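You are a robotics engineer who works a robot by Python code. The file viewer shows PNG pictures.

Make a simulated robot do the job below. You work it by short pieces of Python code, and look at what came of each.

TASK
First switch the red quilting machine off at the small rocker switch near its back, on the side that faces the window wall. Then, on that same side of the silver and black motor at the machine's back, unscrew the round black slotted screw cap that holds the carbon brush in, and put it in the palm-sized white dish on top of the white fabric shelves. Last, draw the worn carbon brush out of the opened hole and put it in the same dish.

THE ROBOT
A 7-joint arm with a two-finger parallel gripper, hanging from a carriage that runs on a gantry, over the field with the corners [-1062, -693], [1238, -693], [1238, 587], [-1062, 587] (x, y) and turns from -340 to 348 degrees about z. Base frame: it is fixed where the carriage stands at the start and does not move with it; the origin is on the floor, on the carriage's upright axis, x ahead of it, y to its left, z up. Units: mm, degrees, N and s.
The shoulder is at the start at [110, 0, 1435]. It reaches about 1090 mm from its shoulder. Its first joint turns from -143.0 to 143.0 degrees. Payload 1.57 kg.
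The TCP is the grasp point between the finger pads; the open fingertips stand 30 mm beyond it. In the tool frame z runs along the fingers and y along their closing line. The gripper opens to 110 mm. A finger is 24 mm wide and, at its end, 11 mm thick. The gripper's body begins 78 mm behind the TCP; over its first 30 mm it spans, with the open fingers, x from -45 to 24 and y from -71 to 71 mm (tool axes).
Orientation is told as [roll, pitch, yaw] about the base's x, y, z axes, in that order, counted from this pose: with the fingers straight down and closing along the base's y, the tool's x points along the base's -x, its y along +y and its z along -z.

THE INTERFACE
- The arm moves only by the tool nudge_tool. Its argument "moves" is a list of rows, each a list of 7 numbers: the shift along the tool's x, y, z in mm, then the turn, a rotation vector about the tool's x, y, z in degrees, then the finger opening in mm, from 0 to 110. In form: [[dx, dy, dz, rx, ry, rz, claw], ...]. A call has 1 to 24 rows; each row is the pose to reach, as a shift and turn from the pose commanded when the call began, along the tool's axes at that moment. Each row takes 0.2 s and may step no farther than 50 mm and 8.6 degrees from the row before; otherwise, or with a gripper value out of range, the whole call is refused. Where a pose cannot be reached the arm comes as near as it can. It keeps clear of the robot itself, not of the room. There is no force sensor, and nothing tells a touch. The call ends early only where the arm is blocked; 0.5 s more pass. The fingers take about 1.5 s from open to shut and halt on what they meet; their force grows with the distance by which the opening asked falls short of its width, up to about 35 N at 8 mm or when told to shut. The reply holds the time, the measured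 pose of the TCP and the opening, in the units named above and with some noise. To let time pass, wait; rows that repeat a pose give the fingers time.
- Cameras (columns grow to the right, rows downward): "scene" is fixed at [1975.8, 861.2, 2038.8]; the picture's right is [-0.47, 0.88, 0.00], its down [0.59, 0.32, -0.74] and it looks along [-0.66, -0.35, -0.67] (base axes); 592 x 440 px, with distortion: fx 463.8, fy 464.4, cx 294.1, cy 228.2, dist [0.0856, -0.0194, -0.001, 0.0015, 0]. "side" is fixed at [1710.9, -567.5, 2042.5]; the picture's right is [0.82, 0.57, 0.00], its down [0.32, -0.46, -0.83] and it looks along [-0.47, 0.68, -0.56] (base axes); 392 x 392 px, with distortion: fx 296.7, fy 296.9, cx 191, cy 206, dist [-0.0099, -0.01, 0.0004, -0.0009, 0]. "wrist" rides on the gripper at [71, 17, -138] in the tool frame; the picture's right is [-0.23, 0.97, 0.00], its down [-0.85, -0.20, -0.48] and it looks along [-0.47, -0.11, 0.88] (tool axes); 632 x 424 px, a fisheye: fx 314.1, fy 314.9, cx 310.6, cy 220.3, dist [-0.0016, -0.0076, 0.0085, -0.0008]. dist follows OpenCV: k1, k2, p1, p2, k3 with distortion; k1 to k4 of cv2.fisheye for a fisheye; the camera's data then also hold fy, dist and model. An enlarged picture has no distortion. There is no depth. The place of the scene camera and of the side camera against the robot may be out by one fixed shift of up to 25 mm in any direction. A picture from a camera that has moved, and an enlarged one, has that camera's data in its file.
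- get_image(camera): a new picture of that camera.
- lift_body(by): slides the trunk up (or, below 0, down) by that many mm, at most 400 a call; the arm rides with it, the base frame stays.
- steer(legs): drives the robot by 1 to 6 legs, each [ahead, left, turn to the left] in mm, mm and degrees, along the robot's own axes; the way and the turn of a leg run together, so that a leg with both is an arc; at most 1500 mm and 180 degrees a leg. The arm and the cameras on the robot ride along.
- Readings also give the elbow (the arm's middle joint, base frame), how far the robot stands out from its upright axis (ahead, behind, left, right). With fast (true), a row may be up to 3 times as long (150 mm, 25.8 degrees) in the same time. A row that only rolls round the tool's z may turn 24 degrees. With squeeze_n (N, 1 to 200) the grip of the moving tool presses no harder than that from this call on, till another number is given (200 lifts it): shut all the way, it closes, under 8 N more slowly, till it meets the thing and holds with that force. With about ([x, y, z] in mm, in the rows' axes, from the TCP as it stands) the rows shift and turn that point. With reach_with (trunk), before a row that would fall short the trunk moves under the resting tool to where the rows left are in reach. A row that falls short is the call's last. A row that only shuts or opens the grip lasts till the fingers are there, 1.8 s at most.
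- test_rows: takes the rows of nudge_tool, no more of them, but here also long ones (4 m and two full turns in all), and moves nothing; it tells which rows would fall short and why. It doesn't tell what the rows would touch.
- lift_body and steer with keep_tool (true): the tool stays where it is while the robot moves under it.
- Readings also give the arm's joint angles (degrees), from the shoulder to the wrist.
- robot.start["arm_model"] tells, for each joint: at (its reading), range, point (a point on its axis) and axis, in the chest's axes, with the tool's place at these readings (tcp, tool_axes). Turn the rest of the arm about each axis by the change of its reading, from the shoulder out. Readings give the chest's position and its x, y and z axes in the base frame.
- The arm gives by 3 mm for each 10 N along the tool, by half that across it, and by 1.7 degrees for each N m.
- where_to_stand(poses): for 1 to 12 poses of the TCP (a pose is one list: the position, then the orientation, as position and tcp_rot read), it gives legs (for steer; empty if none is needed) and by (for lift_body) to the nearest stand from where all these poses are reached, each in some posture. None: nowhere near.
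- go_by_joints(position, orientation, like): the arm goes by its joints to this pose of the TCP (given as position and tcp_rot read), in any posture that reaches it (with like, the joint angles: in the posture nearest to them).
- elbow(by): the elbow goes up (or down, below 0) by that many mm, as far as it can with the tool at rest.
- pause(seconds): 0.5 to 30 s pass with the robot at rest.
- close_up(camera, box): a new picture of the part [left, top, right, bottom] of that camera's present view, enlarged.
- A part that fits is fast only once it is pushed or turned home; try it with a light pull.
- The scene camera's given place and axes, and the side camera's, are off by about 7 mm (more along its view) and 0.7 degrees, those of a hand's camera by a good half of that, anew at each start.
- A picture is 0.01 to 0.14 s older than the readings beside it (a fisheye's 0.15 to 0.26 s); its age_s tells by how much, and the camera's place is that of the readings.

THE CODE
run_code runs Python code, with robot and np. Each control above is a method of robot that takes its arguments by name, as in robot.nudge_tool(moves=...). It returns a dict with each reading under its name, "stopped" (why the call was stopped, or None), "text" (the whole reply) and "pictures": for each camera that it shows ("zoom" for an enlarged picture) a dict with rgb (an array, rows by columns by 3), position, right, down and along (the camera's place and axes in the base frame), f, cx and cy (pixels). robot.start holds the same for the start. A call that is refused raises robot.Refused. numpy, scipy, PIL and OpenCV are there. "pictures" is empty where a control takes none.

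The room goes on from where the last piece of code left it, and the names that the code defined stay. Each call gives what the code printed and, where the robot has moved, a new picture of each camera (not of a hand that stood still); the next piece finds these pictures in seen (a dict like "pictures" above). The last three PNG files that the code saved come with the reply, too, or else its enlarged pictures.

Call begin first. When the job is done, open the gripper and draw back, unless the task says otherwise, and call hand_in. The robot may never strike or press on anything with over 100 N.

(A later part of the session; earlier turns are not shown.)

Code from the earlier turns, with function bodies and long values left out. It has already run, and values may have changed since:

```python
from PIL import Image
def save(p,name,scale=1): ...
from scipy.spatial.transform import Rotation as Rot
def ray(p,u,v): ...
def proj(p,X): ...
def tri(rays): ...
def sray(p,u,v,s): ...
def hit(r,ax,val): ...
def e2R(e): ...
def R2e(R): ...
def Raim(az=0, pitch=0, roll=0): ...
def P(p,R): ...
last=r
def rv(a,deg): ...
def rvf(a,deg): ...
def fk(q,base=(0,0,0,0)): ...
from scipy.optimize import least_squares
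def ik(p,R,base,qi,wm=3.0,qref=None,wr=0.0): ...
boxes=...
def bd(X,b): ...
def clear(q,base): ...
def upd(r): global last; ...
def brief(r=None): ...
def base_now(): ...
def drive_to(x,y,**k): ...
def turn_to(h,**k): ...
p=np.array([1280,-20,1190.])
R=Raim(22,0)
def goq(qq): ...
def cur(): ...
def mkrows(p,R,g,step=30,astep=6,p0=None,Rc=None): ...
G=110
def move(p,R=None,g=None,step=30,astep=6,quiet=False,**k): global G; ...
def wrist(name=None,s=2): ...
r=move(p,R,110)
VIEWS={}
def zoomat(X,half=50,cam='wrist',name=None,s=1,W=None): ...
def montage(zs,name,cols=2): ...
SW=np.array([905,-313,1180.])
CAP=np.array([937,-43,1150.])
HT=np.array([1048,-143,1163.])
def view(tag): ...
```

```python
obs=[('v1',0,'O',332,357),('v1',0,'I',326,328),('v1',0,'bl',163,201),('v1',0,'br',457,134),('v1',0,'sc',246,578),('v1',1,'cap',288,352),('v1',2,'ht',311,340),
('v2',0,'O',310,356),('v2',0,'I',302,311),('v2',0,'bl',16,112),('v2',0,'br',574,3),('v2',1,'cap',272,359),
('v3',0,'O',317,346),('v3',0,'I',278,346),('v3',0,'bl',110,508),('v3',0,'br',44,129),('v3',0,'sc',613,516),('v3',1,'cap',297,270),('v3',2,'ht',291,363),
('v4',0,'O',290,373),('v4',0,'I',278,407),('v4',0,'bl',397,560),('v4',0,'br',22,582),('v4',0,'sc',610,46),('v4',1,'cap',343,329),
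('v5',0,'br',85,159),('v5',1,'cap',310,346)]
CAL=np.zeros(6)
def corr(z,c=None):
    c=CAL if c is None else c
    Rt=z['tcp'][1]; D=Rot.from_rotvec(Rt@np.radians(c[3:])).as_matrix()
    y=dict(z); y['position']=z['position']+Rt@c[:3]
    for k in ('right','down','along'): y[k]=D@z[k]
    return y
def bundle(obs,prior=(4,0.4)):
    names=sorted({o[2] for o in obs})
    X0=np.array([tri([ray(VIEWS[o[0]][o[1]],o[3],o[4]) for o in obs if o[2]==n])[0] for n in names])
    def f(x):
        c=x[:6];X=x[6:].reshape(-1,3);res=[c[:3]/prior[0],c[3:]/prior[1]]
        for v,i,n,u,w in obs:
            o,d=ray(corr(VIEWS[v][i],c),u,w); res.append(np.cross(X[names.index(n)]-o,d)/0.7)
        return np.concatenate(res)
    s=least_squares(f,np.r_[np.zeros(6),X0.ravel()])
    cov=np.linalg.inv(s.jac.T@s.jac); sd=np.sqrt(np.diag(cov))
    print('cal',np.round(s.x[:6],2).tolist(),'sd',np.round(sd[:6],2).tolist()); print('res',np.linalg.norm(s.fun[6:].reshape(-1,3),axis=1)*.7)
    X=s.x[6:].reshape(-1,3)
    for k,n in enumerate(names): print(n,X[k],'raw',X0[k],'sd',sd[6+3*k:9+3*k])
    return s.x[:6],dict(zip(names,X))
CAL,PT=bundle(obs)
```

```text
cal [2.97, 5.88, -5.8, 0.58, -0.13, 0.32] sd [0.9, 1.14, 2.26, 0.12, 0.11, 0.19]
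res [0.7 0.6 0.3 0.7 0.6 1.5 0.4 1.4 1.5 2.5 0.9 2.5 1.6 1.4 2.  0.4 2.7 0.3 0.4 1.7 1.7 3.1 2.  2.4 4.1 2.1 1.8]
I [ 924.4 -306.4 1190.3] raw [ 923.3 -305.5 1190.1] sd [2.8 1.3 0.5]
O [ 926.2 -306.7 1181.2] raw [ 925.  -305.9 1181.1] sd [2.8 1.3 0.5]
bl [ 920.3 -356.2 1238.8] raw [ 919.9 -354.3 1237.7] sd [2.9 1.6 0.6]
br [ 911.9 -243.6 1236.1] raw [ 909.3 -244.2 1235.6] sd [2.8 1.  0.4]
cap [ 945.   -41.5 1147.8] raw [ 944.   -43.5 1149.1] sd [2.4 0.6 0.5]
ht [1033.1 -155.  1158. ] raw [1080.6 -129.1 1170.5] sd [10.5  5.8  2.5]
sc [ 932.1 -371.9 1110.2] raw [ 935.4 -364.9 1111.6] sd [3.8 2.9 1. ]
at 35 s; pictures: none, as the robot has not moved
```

```python
np.set_printoptions(precision=2,suppress=True,linewidth=170)
for k,v in VIEWS.items():
    print(k)
    for z in v:
        Rt=z['tcp'][1]; print('  ',Rt.T@(z['position']-z['tcp'][0]),np.round(Rt.T@z['along'],4).tolist(),np.round(Rt.T@z['right'],4).tolist(),z['f'],z['cx'],z['cy'],z['age_s'])
for i in range(4):
    r=upd(robot.pause(seconds=0.5)); W=wrist(); print(r['position'],r['tcp_rot'],W['position'],np.round(W['along'],4).tolist())
print(robot.get_image(camera='wrist')['text'])
```

```text
v1
   [  71.07   17.03 -137.94] [-0.4646, -0.1108, 0.8786] [-0.2272, 0.9738, 0.0027] 1670.1 716.2 890.4 0.186
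   [  71.07   17.03 -137.94] [-0.4646, -0.1108, 0.8786] [-0.2272, 0.9738, 0.0027] 1648.7 -114.3 885.2 0.186
   [  71.07   17.03 -137.94] [-0.4646, -0.1108, 0.8786] [-0.2272, 0.9738, 0.0027] 1802.1 424.9 785.6 0.186
   [  71.07   17.03 -137.94] [-0.4646, -0.1108, 0.8786] [-0.2272, 0.9738, 0.0027] 314.1 310.6 220.3 0.186
v2
   [  72.79   17.23 -138.95] [-0.465, -0.1065, 0.8789] [-0.2287, 0.9735, -0.0031] 1825.3 381.5 697.1 0.197
   [  72.79   17.23 -138.95] [-0.465, -0.1065, 0.8789] [-0.2287, 0.9735, -0.0031] 1014.0 -591.0 540.1 0.197
   [  72.79   17.23 -138.95] [-0.465, -0.1065, 0.8789] [-0.2287, 0.9735, -0.0031] 1462.9 -468.8 339.7 0.197
   [  72.79   17.23 -138.95] [-0.465, -0.1065, 0.8789] [-0.2287, 0.9735, -0.0031] 314.1 310.6 220.3 0.197
v3
   [  71.03   15.72 -139.68] [-0.4651, -0.1097, 0.8785] [-0.2276, 0.9737, 0.0011] 1854.0 80.1 329.9 0.206
   [  71.03   15.72 -139.68] [-0.4651, -0.1097, 0.8785] [-0.2276, 0.9737, 0.0011] 1512.9 14.7 1378.7 0.206
   [  71.03   15.72 -139.68] [-0.4651, -0.1097, 0.8785] [-0.2276, 0.9737, 0.0011] 1731.4 -85.3 682.5 0.206
   [  71.03   15.72 -139.68] [-0.4651, -0.1097, 0.8785] [-0.2276, 0.9737, 0.0011] 314.1 310.6 220.3 0.206
v4
   [  69.35   18.04 -137.59] [-0.4644, -0.1104, 0.8787] [-0.2296, 0.9733, 0.0009] 1427.5 -335.6 856.3 0.216
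   [  69.35   18.04 -137.59] [-0.4644, -0.1104, 0.8787] [-0.2296, 0.9733, 0.0009] 1571.8 814.4 931.0 0.216
   [  69.35   18.04 -137.59] [-0.4644, -0.1104, 0.8787] [-0.2296, 0.9733, 0.0009] 1770.5 110.6 836.7 0.216
   [  69.35   18.04 -137.59] [-0.4644, -0.1104, 0.8787] [-0.2296, 0.9733, 0.0009] 314.1 310.6 220.3 0.216
v5
   [  70.29   15.89 -138.66] [-0.4663, -0.1084, 0.8779] [-0.2283, 0.9736, -0.0011] 1811.3 195.7 -109.4 0.193
   [  70.29   15.89 -138.66] [-0.4663, -0.1084, 0.8779] [-0.2283, 0.9736, -0.0011] 1795.1 189.9 806.3 0.193
   [  70.29   15.89 -138.66] [-0.4663, -0.1084, 0.8779] [-0.2283, 0.9736, -0.0011] 1822.9 153.0 -20.5 0.193
   [  70.29   15.89 -138.66] [-0.4663, -0.1084, 0.8779] [-0.2283, 0.9736, -0.0011] 314.1 310.6 220.3 0.193
[1139.3, -11.1, 1170.3] [-90.1, 4.6, -85.5] [1271.7   71.2 1159.5] [-0.8368, -0.5422, 0.0751]
[1139.4, -11.2, 1170.3] [-90.1, 4.6, -85.5] [1271.7   71.1 1159.4] [-0.8368, -0.5423, 0.0751]
[1139.3, -11.2, 1170.3] [-90.1, 4.6, -85.5] [1271.7   71.1 1159.4] [-0.8367, -0.5424, 0.0752]
[1139.3, -11.2, 1170.3] [-90.1, 4.5, -85.5] [1271.7   71.1 1159.4] [-0.8368, -0.5423, 0.0752]
taken
at 37 s; pictures: scene, wrist, side
```

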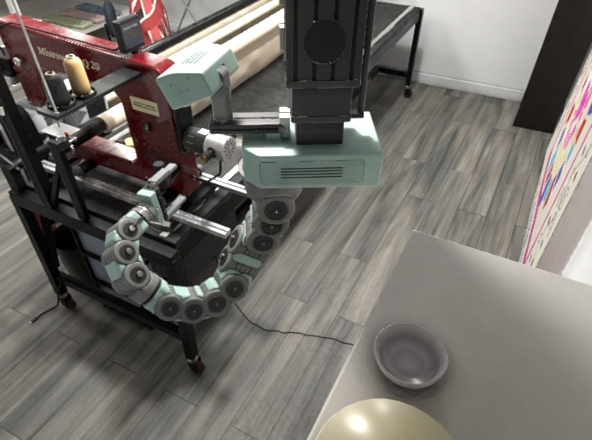

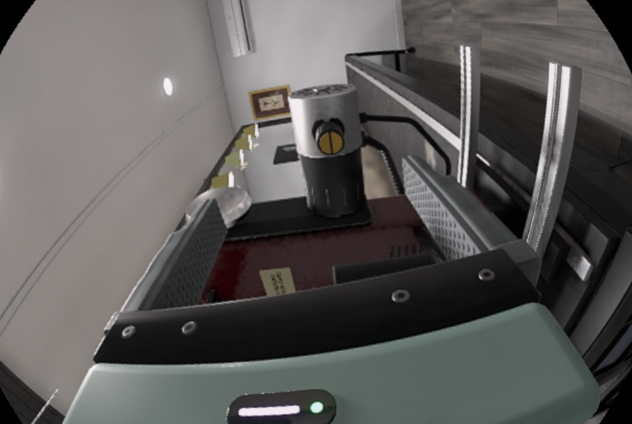

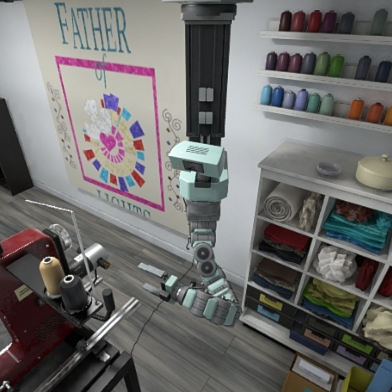

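```python
def settle(t=1.0): return upd(robot.pause(seconds=t))
SW=np.array([912,-310,1180.]);CAP=np.array([942,-42,1149.])
def view(tag,pts=None):
    settle(); W=wrist(); zs=[zoomat(X,52,W=W) for X in (pts or (SW,CAP,HT))]
    W['tcp']=cur(); VIEWS[tag]=zs+[W]; montage(zs+[W],tag+'.png')
view('v5')
move([1140,-100,1180],Raim(10,0,-170)); view('v4')
move([1140,-120,1215],Raim(10,0,-85)); view('v3')
```

```text
t 41.0 p [1140.9, -100.7, 1180.6] rot [-90.5, -79.8, -79.1] gap 110.0 q [-6.8, 13.5, -2.9, 24.3, -115.8, -35.6, 29.3] base [1093.8, 450.0, -59.9] 1281.3 stopped None
  err [ 0.9 -0.7  0.6] [0.18 0.12 0.41]
t 45.4 p [1139.1, -120.0, 1215.0] rot [-89.8, 4.8, -80.3] gap 110.0 q [5.0, 15.7, -13.6, 22.4, -128.4, -33.6, -52.5] base [1093.8, 450.0, -59.9] 1281.5 stopped None
  err [-0.9  0.   0. ] [-0.16 -0.23 -0.32]
at 46 s; pictures: scene, wrist, side, v5.png, v4.png, v3.png
```

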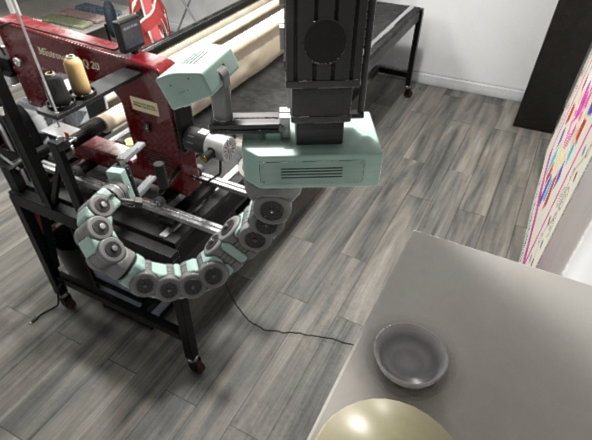

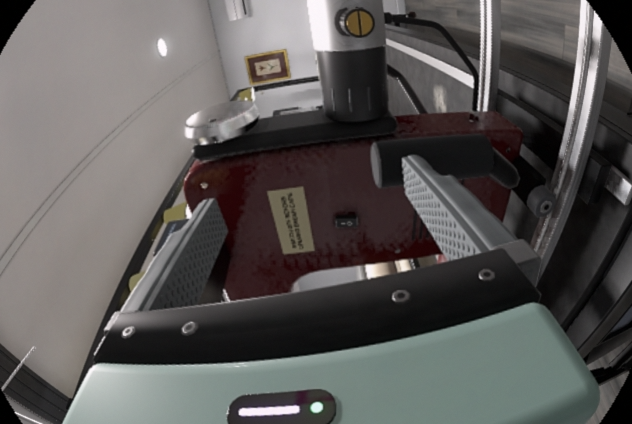

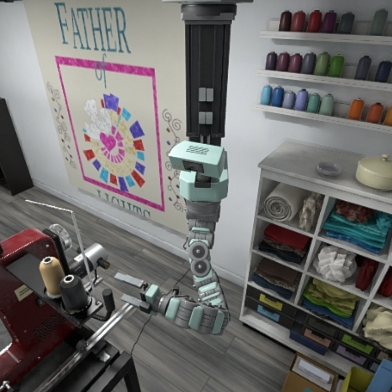

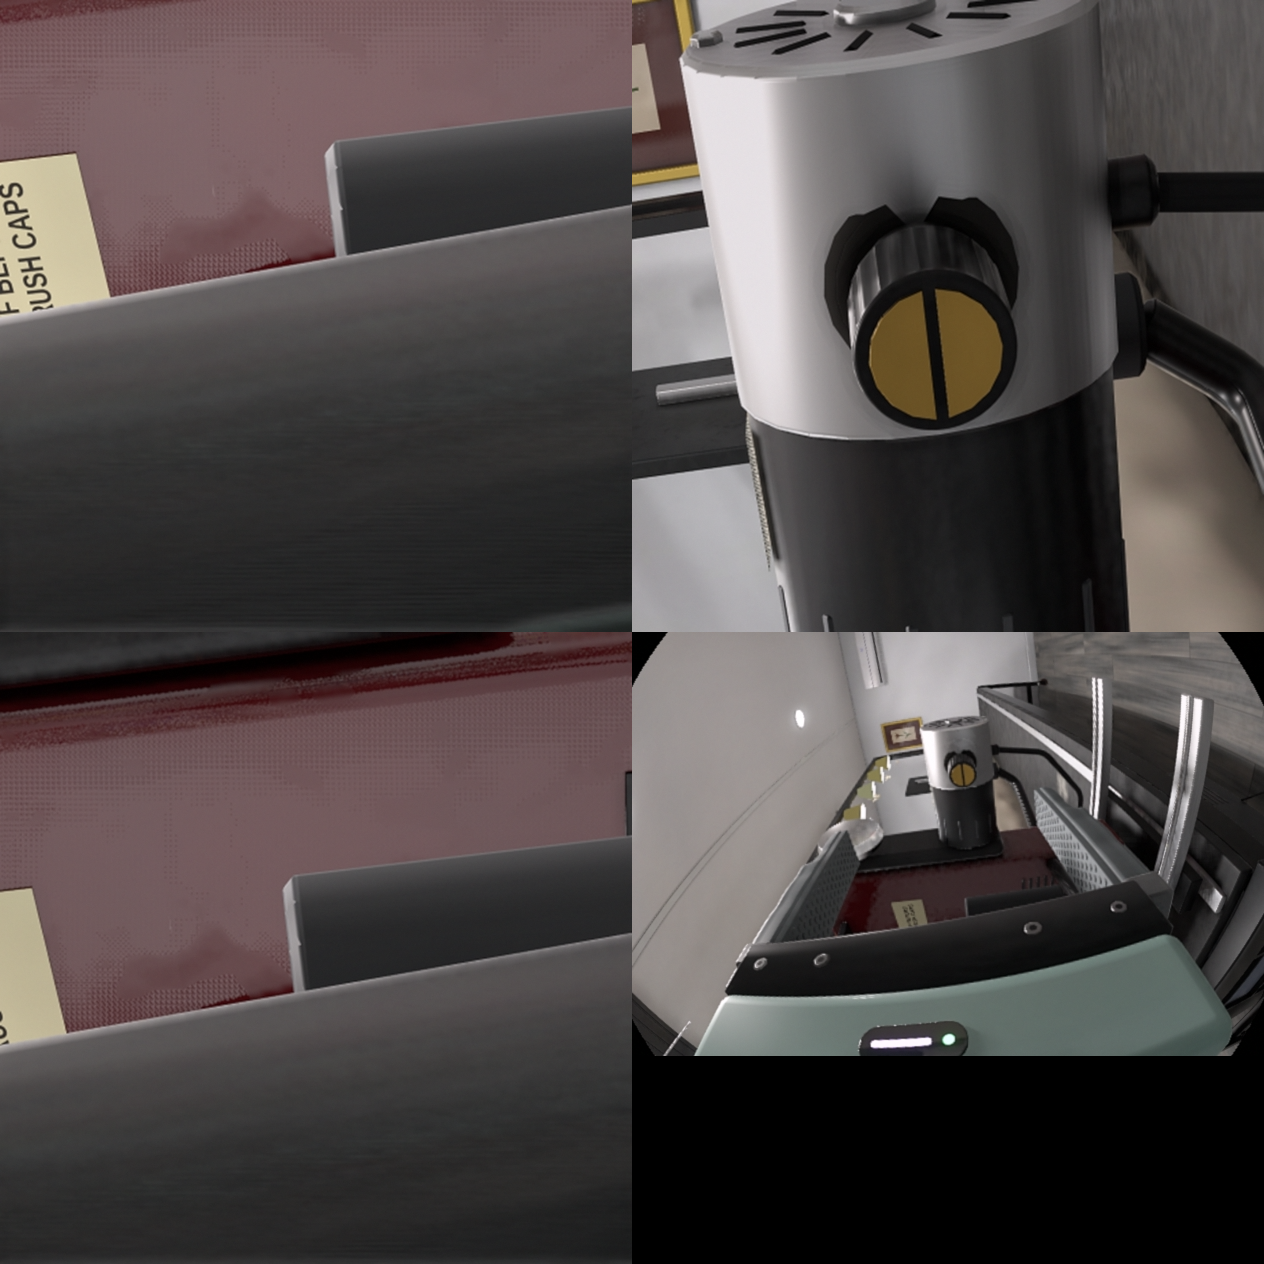

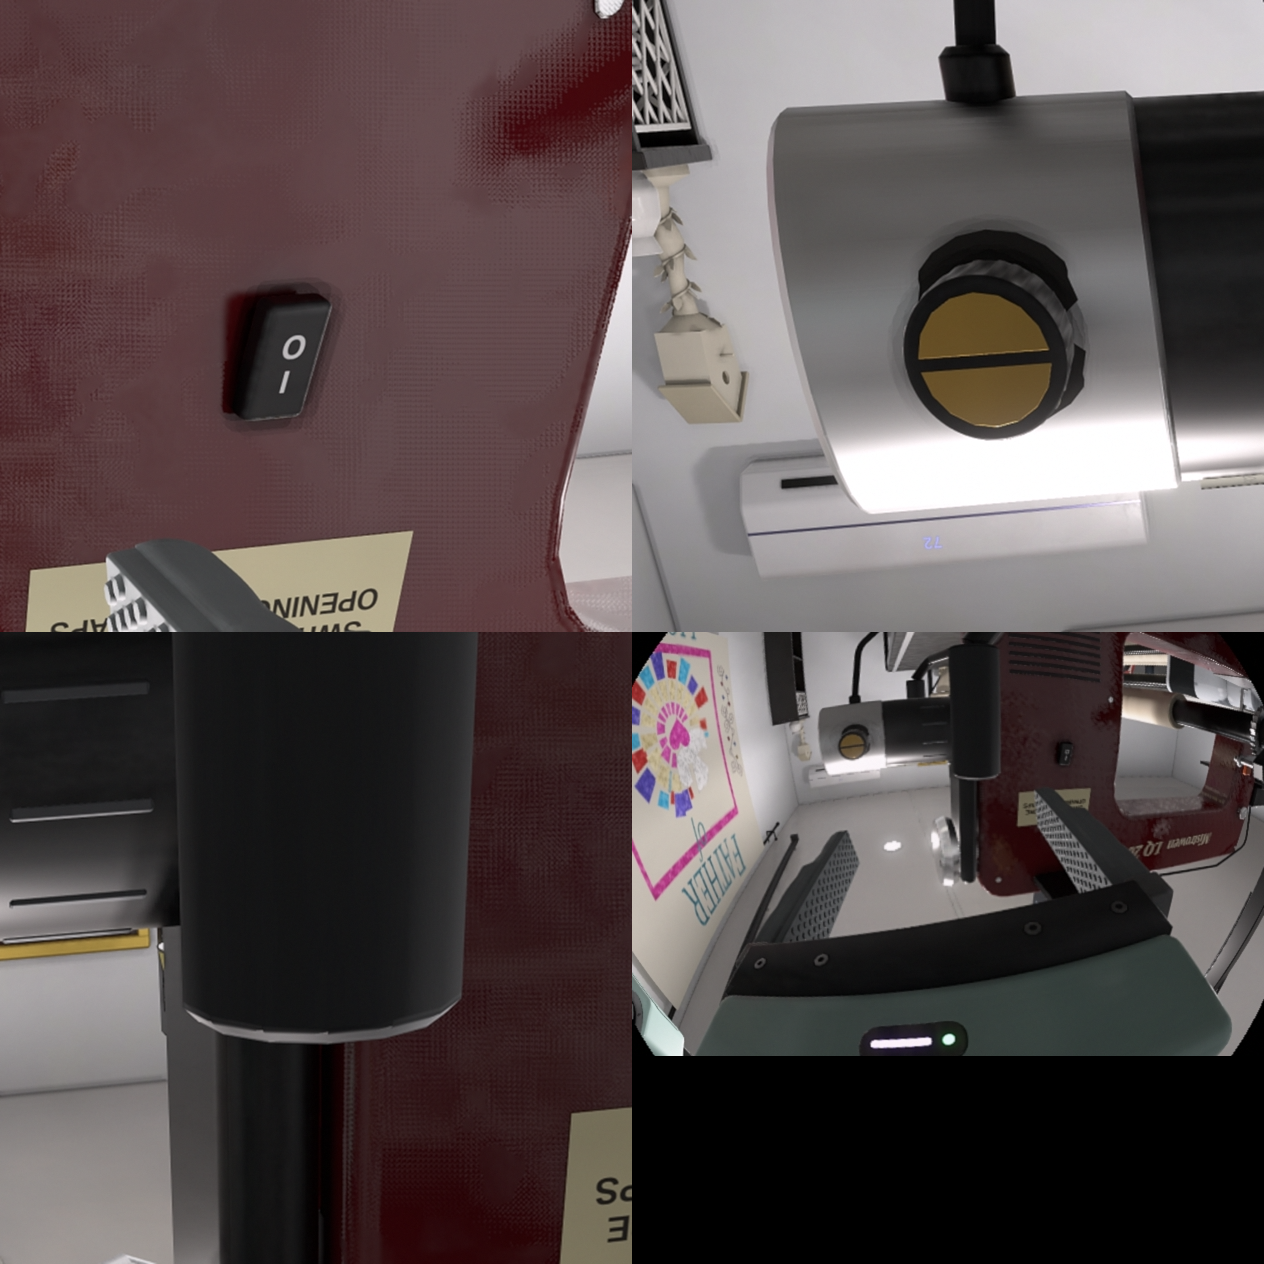

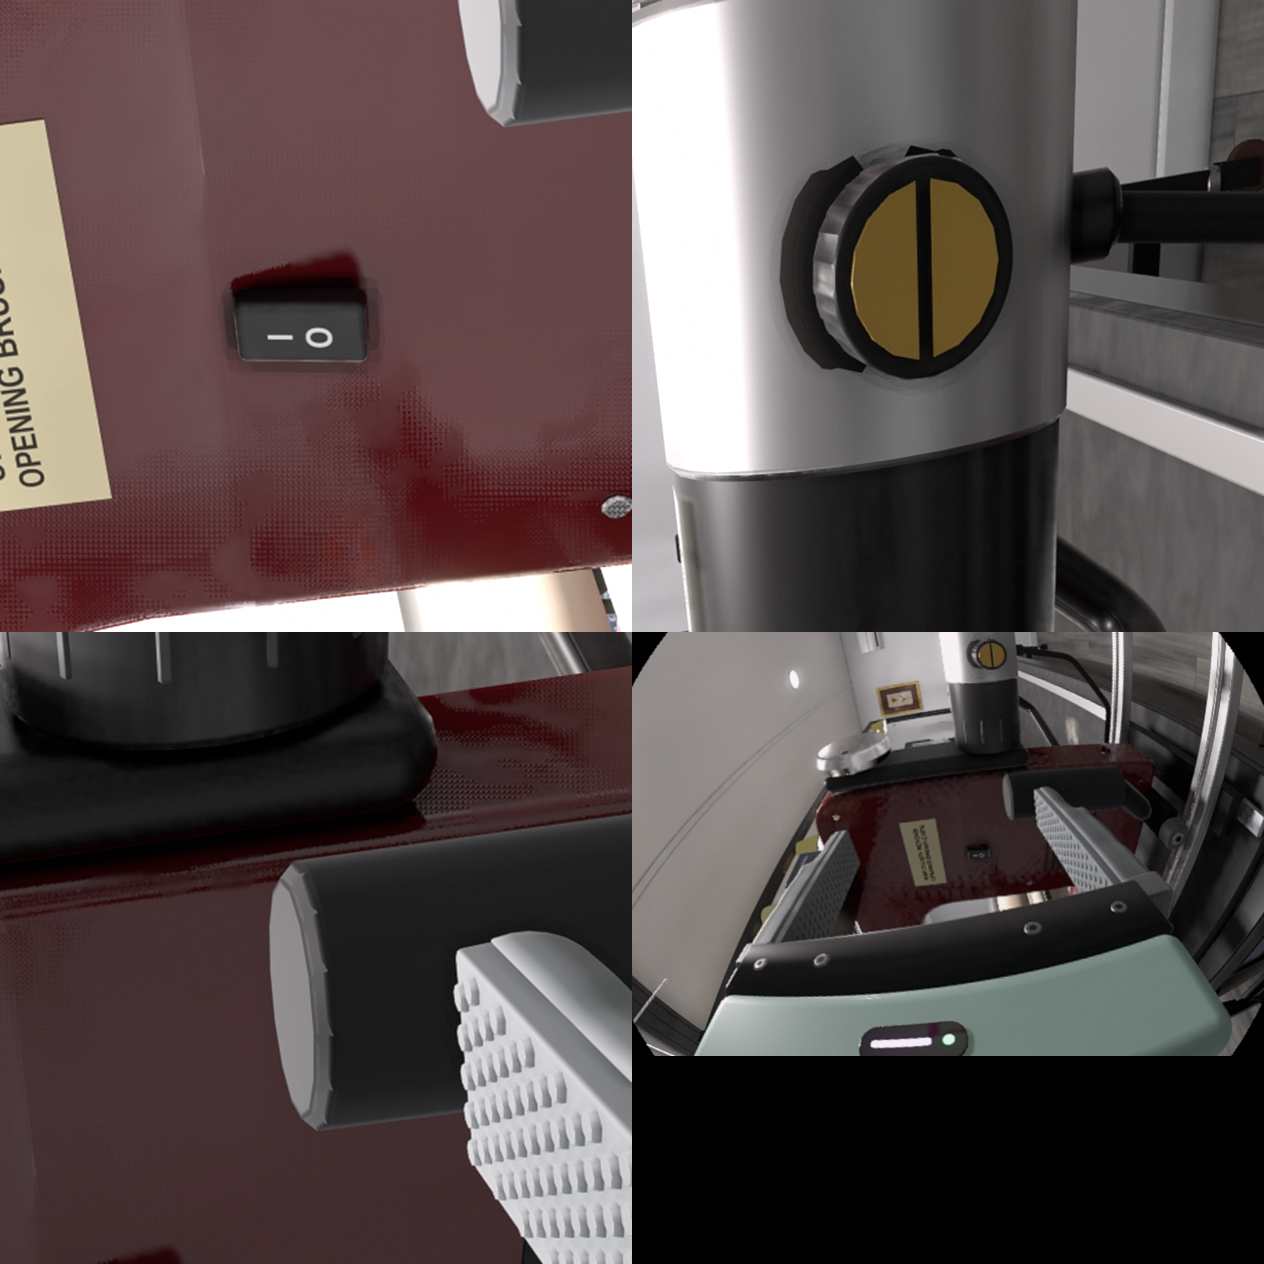

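```python
move([1200,-20,1190],Raim(22,0)); view('v1')
move([1130,-200,1225],Raim(15,0)); view('v2')
move([1120,-300,1200],Raim(15,0)); view('v6')
```

```text
t 49.8 p [1200.3, -21.8, 1189.5] rot [19.4, 89.6, 41.3] gap 110.0 q [-13.4, 11.0, -20.7, 28.5, -145.4, -29.6, -139.0] base [1093.8, 450.0, -59.9] 1282.6 stopped None
  err [ 0.3 -1.8 -0.5] [ 0.26 -0.3  -0.1 ]
t 52.8 p [1131.3, -198.0, 1224.7] rot [145.4, 89.9, 160.9] gap 110.0 q [15.4, 17.6, -17.5, 19.3, -123.8, -32.2, -132.4] base [1093.8, 450.0, -59.9] 1282.6 stopped None
  err [ 1.3  2.  -0.3] [0.03 0.09 0.5 ]
t 55.0 p [1120.1, -300.9, 1200.4] rot [164.6, 90.0, 179.5] gap 110.0 q [21.9, 22.5, -14.1, 11.0, -107.6, -34.7, -114.1] base [1093.8, 450.0, -59.9] 1282.5 stopped None
  err [ 0.1 -0.9  0.4] [-0.   0.  -0.1]
at 56 s; pictures: scene, wrist, side, v1.png, v2.png, v6.png
```

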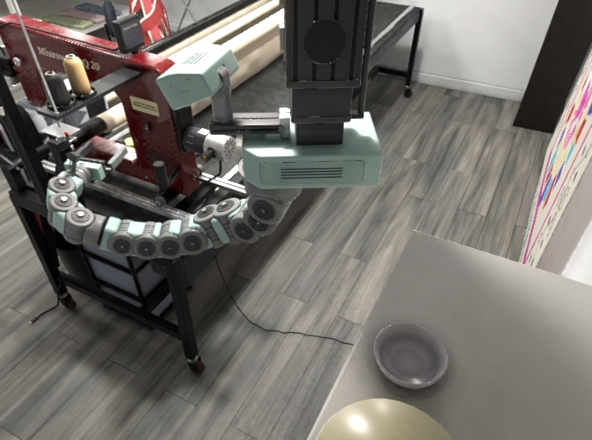

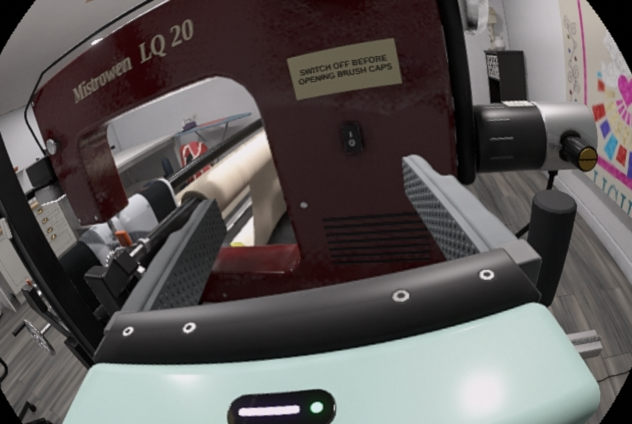

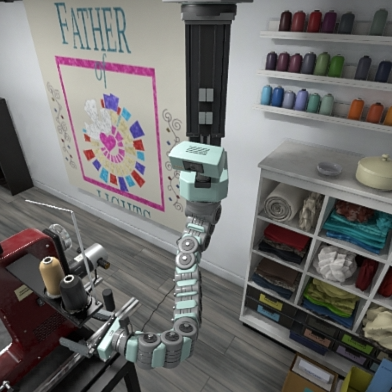

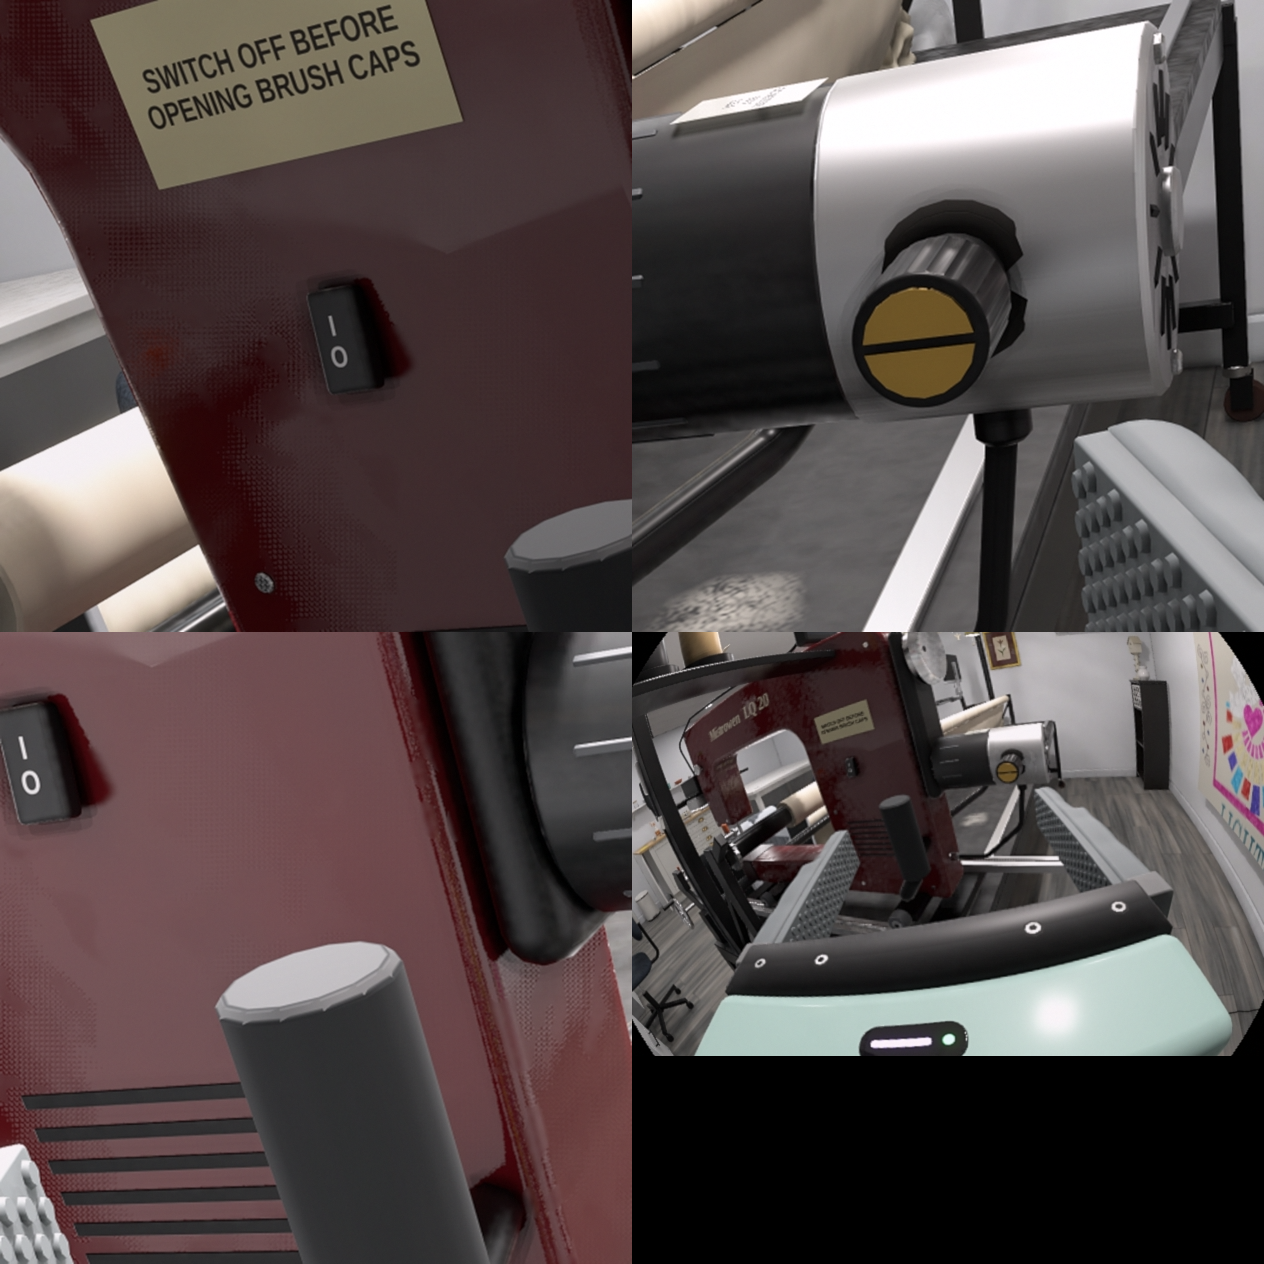

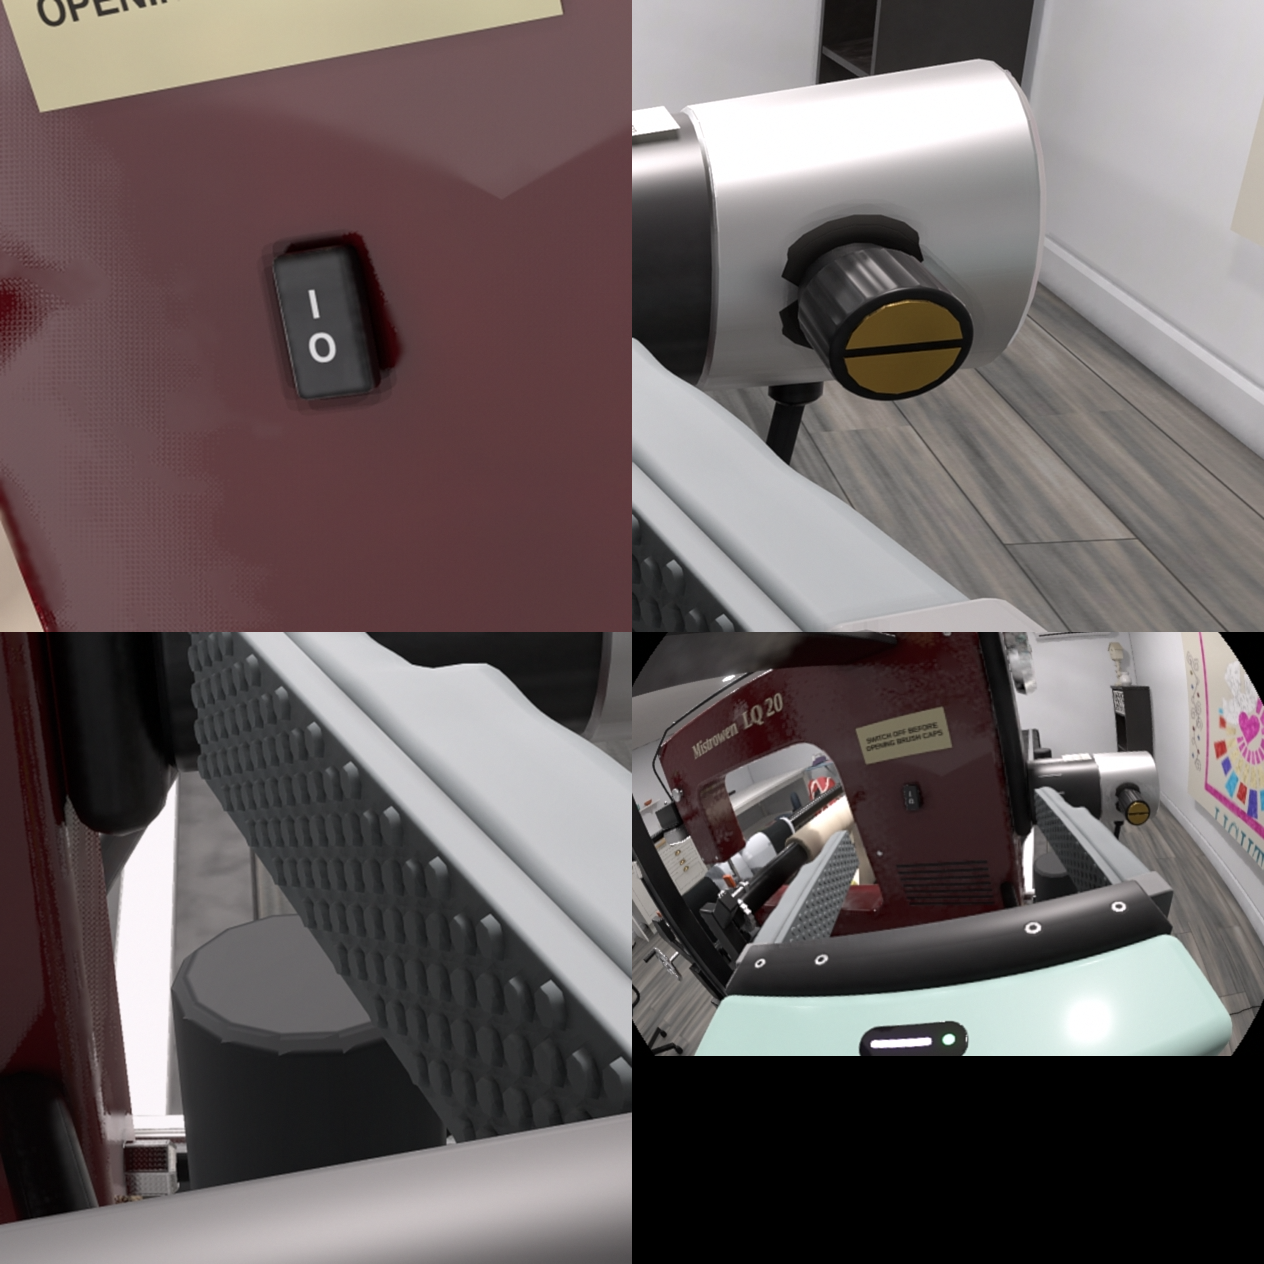

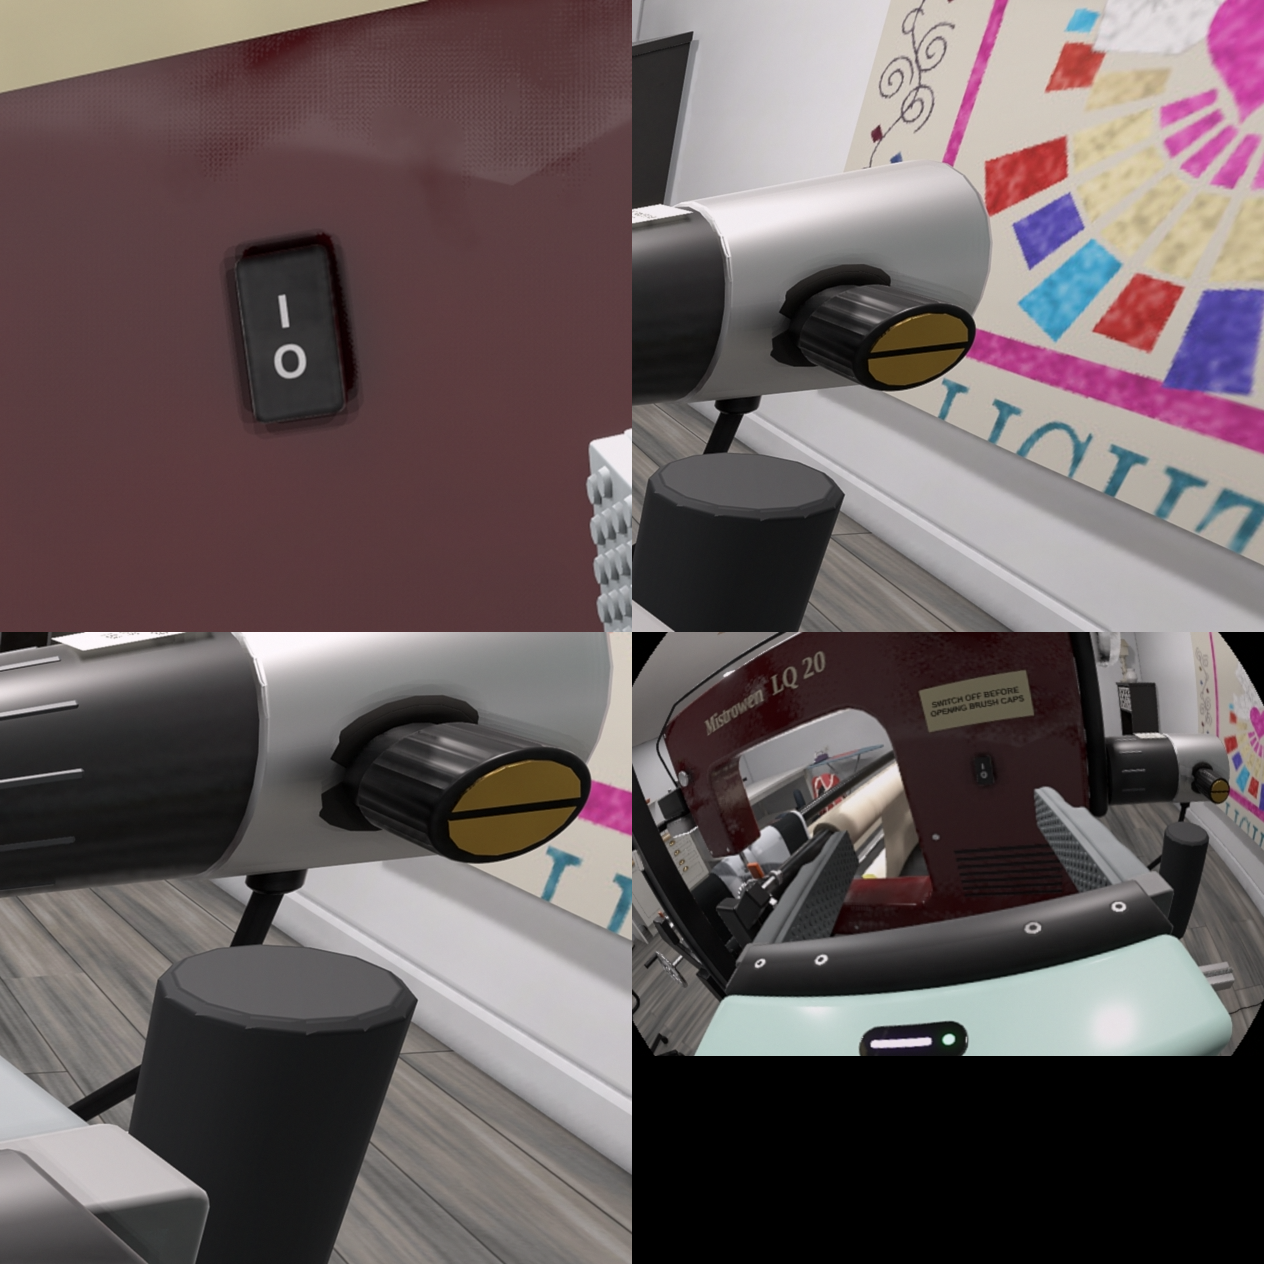

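```python
obs=[('v1',0,'O',339,357),('v1',0,'I',332,326),('v1',0,'bl',160,189),('v1',0,'br',462,121),('v1',0,'sc',264,582),('v1',1,'cap',287,343),('v1',2,'ht',309,344),
('v2',0,'O',322,347),('v2',0,'I',314,304),('v2',0,'bl',40,112),('v2',0,'br',563,14),('v2',1,'cap',273,348),('v2',2,'ht',296,344),
('v3',0,'O',319,337),('v3',0,'I',280,337),('v3',0,'bl',111,498),('v3',0,'br',44,119),('v3',0,'sc',616,507),('v3',1,'cap',292,268),('v3',2,'ht',295,363),
('v4',0,'O',294,347),('v4',0,'I',284,382),('v4',0,'bl',413,531),('v4',0,'br',31,571),('v4',1,'cap',353,360),
('v5',0,'br',76,153),('v5',1,'cap',304,354),
('v6',0,'O',290,361),('v6',0,'I',283,311),('v6',1,'cap',286,349),('v6',2,'ht',286,349)]
CAL,PT=bundle(obs)
```

```text
cal [-0.34, -0.18, -0.61, -0.07, 0.34, -0.28] sd [0.87, 0.96, 2.23, 0.11, 0.12, 0.14]
res [0.35 0.31 0.03 0.35 0.05 0.42 0.33 1.09 1.14 0.6  0.51 0.83 0.46 0.25 0.32 0.45 0.09 0.05 0.38 0.15 0.08 0.17 0.46 0.41 0.26 0.22 0.36 0.72 0.83 0.7  0.27]
I [ 911.68 -312.2  1187.1 ] raw [ 916.54 -310.35 1187.45] sd [2.25 0.87 0.43]
O [ 913.61 -312.21 1177.83] raw [ 918.43 -310.42 1178.29] sd [2.25 0.86 0.44]
bl [ 904.83 -365.33 1235.38] raw [ 913.27 -359.3  1235.42] sd [2.55 1.56 0.54]
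br [ 904.97 -246.24 1235.46] raw [ 911.65 -243.44 1235.23] sd [2.52 0.96 0.41]
cap [ 945.85  -42.52 1150.73] raw [ 948.32  -43.68 1150.32] sd [2.22 0.61 0.46]
ht [1055.81 -142.39 1164.83] raw [1056.51 -143.13 1164.29] sd [2.18 0.7  0.51]
sc [ 904.48 -391.02 1101.34] raw [ 936.19 -361.13 1111.52] sd [11.93 11.86  3.92]
at 56 s; pictures: none, as the robot has not moved
```

```python
boxes['handle']=([1038,-160,1040],[1074,-124,1166])
Rs=Raim(10,10); tipoff=np.array([12,0,30.])
def swpose(x): return np.array([x,-313.5,1173.5])-Rs@tipoff
for x in (1020,945,905):
    q,e=ik(swpose(x),Rs,base_now(),np.array(last['joint angles']),qref=np.array(last['joint angles']),wr=0.05); print(swpose(x),q,e,clear(q,base_now()))
move(cur()[0],g=0)
move(swpose(1020),Rs); move(swpose(945),Rs,step=15); settle(); brief()
W=wrist('a.png'); z=zoomat(SW,60,name='b.png',s=1.5,W=W)
pc,Rc=cur(); print([proj(corr(z),pc+Rc@np.array(a))*1.5 for a in ([12,0,30],[12,11,30],[12,-11,30])],proj(corr(z),PT['O'])*1.5)
```

```text
[1051.15 -308.01 1166.89] [  24.38   23.42  -10.99   11.05  -94.43  -35.32 -113.9 ] 0.04375133919579022 ('tray', 107)
[ 976.15 -308.01 1166.89] [  32.96   22.18  -12.67   12.83  -94.95  -33.07 -118.47] 0.023010993764920957 ('handle', 86)
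[ 936.15 -308.01 1166.89] [  37.08   21.81  -13.05   13.4   -94.    -31.89 -120.21] 0.023816135096455 ('handle', 71)
t 58.0 p [1120.6, -300.2, 1200.6] rot [-31.6, 89.8, -16.7] gap 0.0 q [21.9, 22.5, -14.2, 11.0, -107.6, -34.6, -114.3] base [1093.8, 450.0, -59.9] 1282.6 stopped None
  err [0.  0.1 0. ] [ 0.01 -0.12  0.  ]
t 59.1 p [1050.0, -308.7, 1168.1] rot [1.0, 80.1, 11.0] gap 0.0 q [27.0, 23.5, -13.0, 10.8, -96.1, -35.5, -113.8] base [1093.8, 450.0, -59.9] 1282.5 stopped None
  err [-1.15 -0.69  1.21] [0.15 0.13 0.02]
t 60.7 p [975.6, -308.0, 1167.4] rot [-1.7, 79.9, 8.4] gap 0.0 q [30.7, 22.0, -11.1, 13.3, -93.8, -32.9, -119.4] base [1093.8, 450.0, -59.9] 1282.6 stopped None
  err [-0.55  0.01  0.51] [-0.28 -0.15  0.07]
t 61.7 p [975.9, -308.1, 1167.2] rot [-1.6, 79.9, 8.5] gap 0.0 q [30.7, 22.0, -11.1, 13.3, -93.8, -32.9, -119.4] base [1093.8, 450.0, -59.9] 1282.6 stopped None
[array([396.73, 774.5 ]), array([535.93, 744.46]), array([259.35, 804.14])] [453.93 541.21]
at 62 s; pictures: scene, wrist, side, a.png, b.png
```

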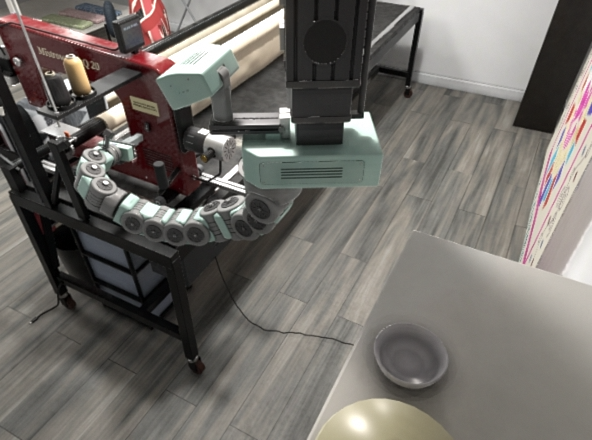

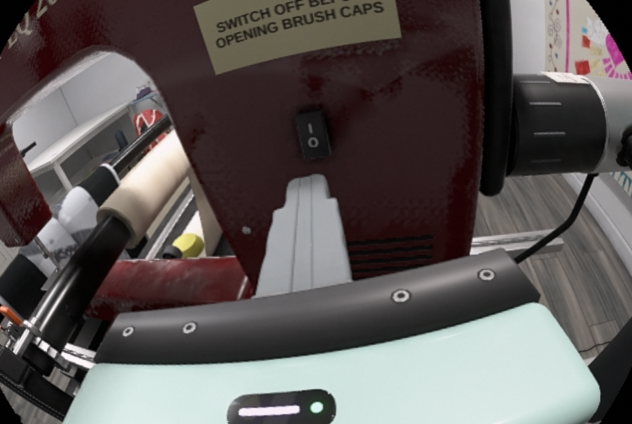

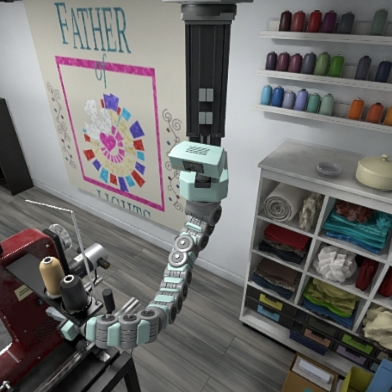

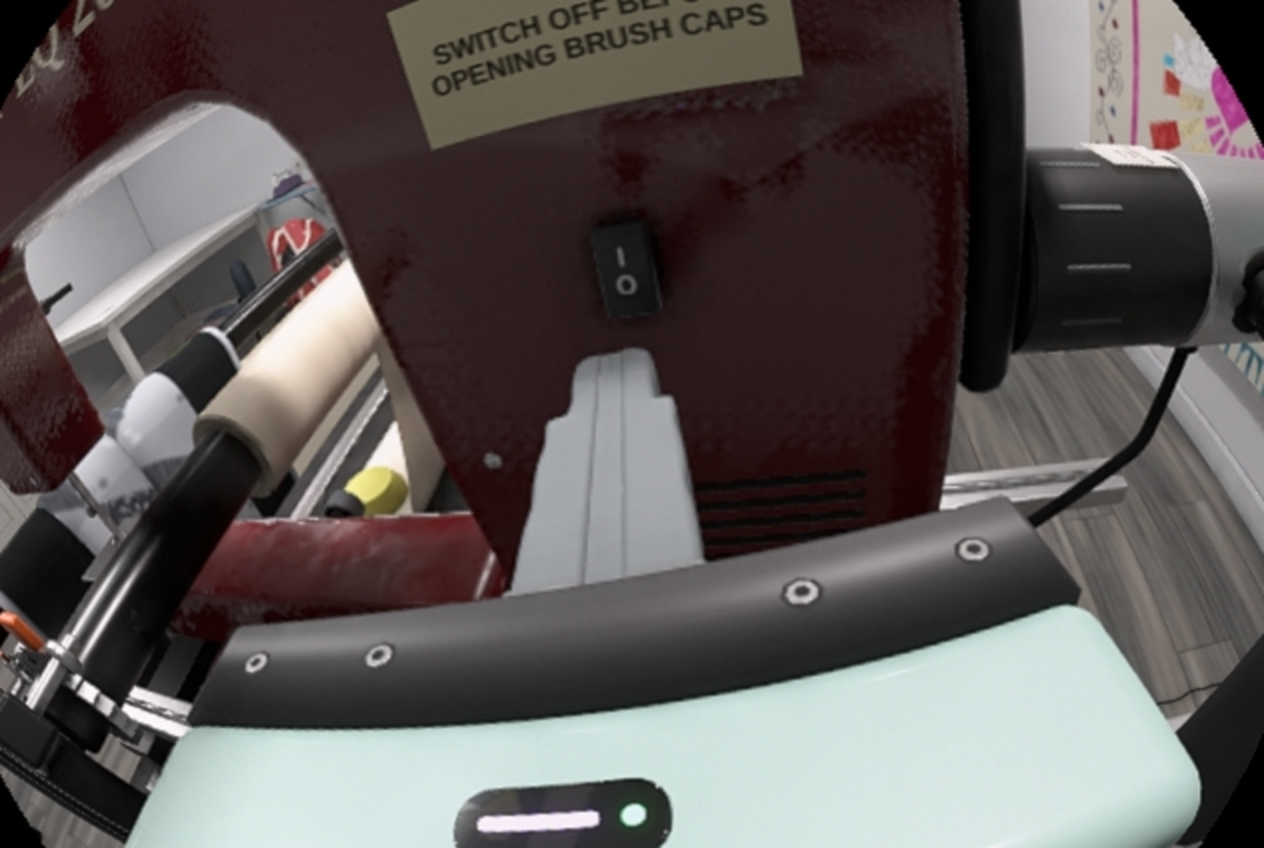

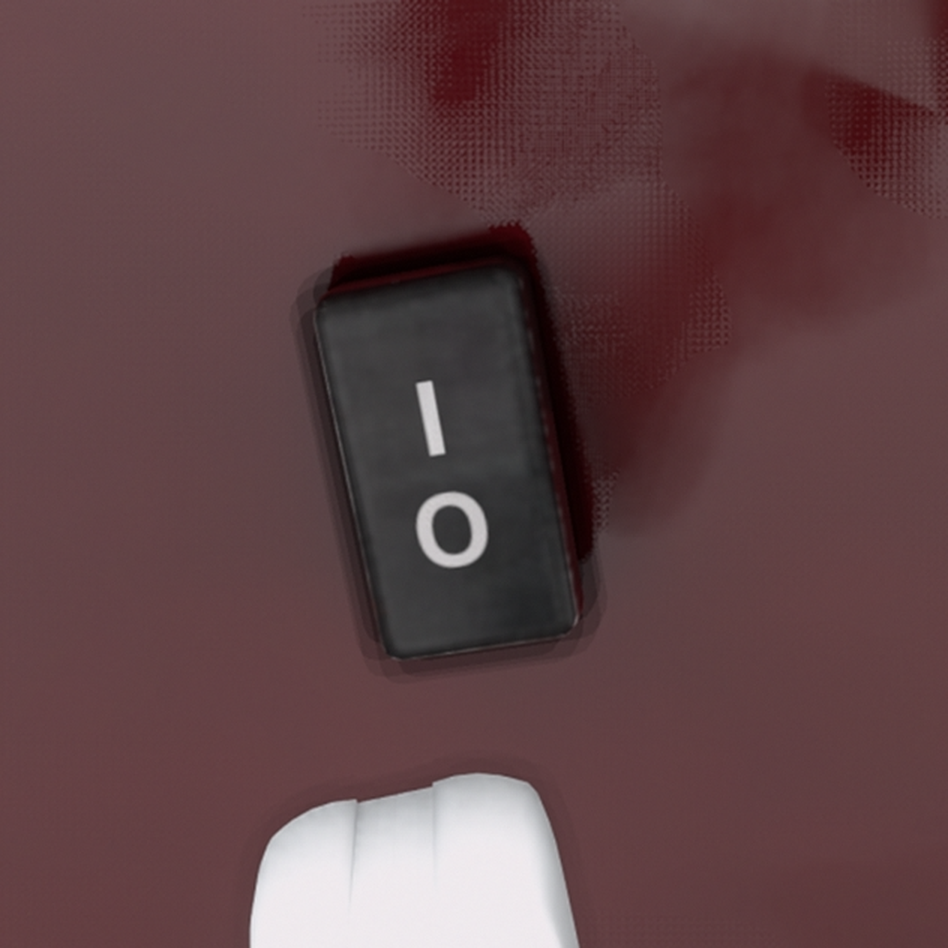

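```python
zbefore=z
def swpose(x): return np.array([x,-313.0,1175.0])-Rs@tipoff
zs=[]
for x in (924,917,913,910):
    move(swpose(x),Rs,step=4,quiet=True); settle(0.6); pc,Rc=cur(); print(x,pc+Rc@tipoff,last['tcp_rot'])
    zs.append(zoomat(SW,52))
montage(zs,'a.png')
```

```text
924 [ 924.22 -313.14 1174.66] [0.8, 80.1, 10.3]
917 [ 917.08 -312.11 1173.92] [0.8, 80.2, 10.8]
913 [ 912.77 -313.1  1176.01] [-2.1, 80.0, 8.2]
910 [ 911.89 -313.46 1175.52] [0.7, 80.2, 10.8]
at 68 s; pictures: scene, wrist, side, a.png
```

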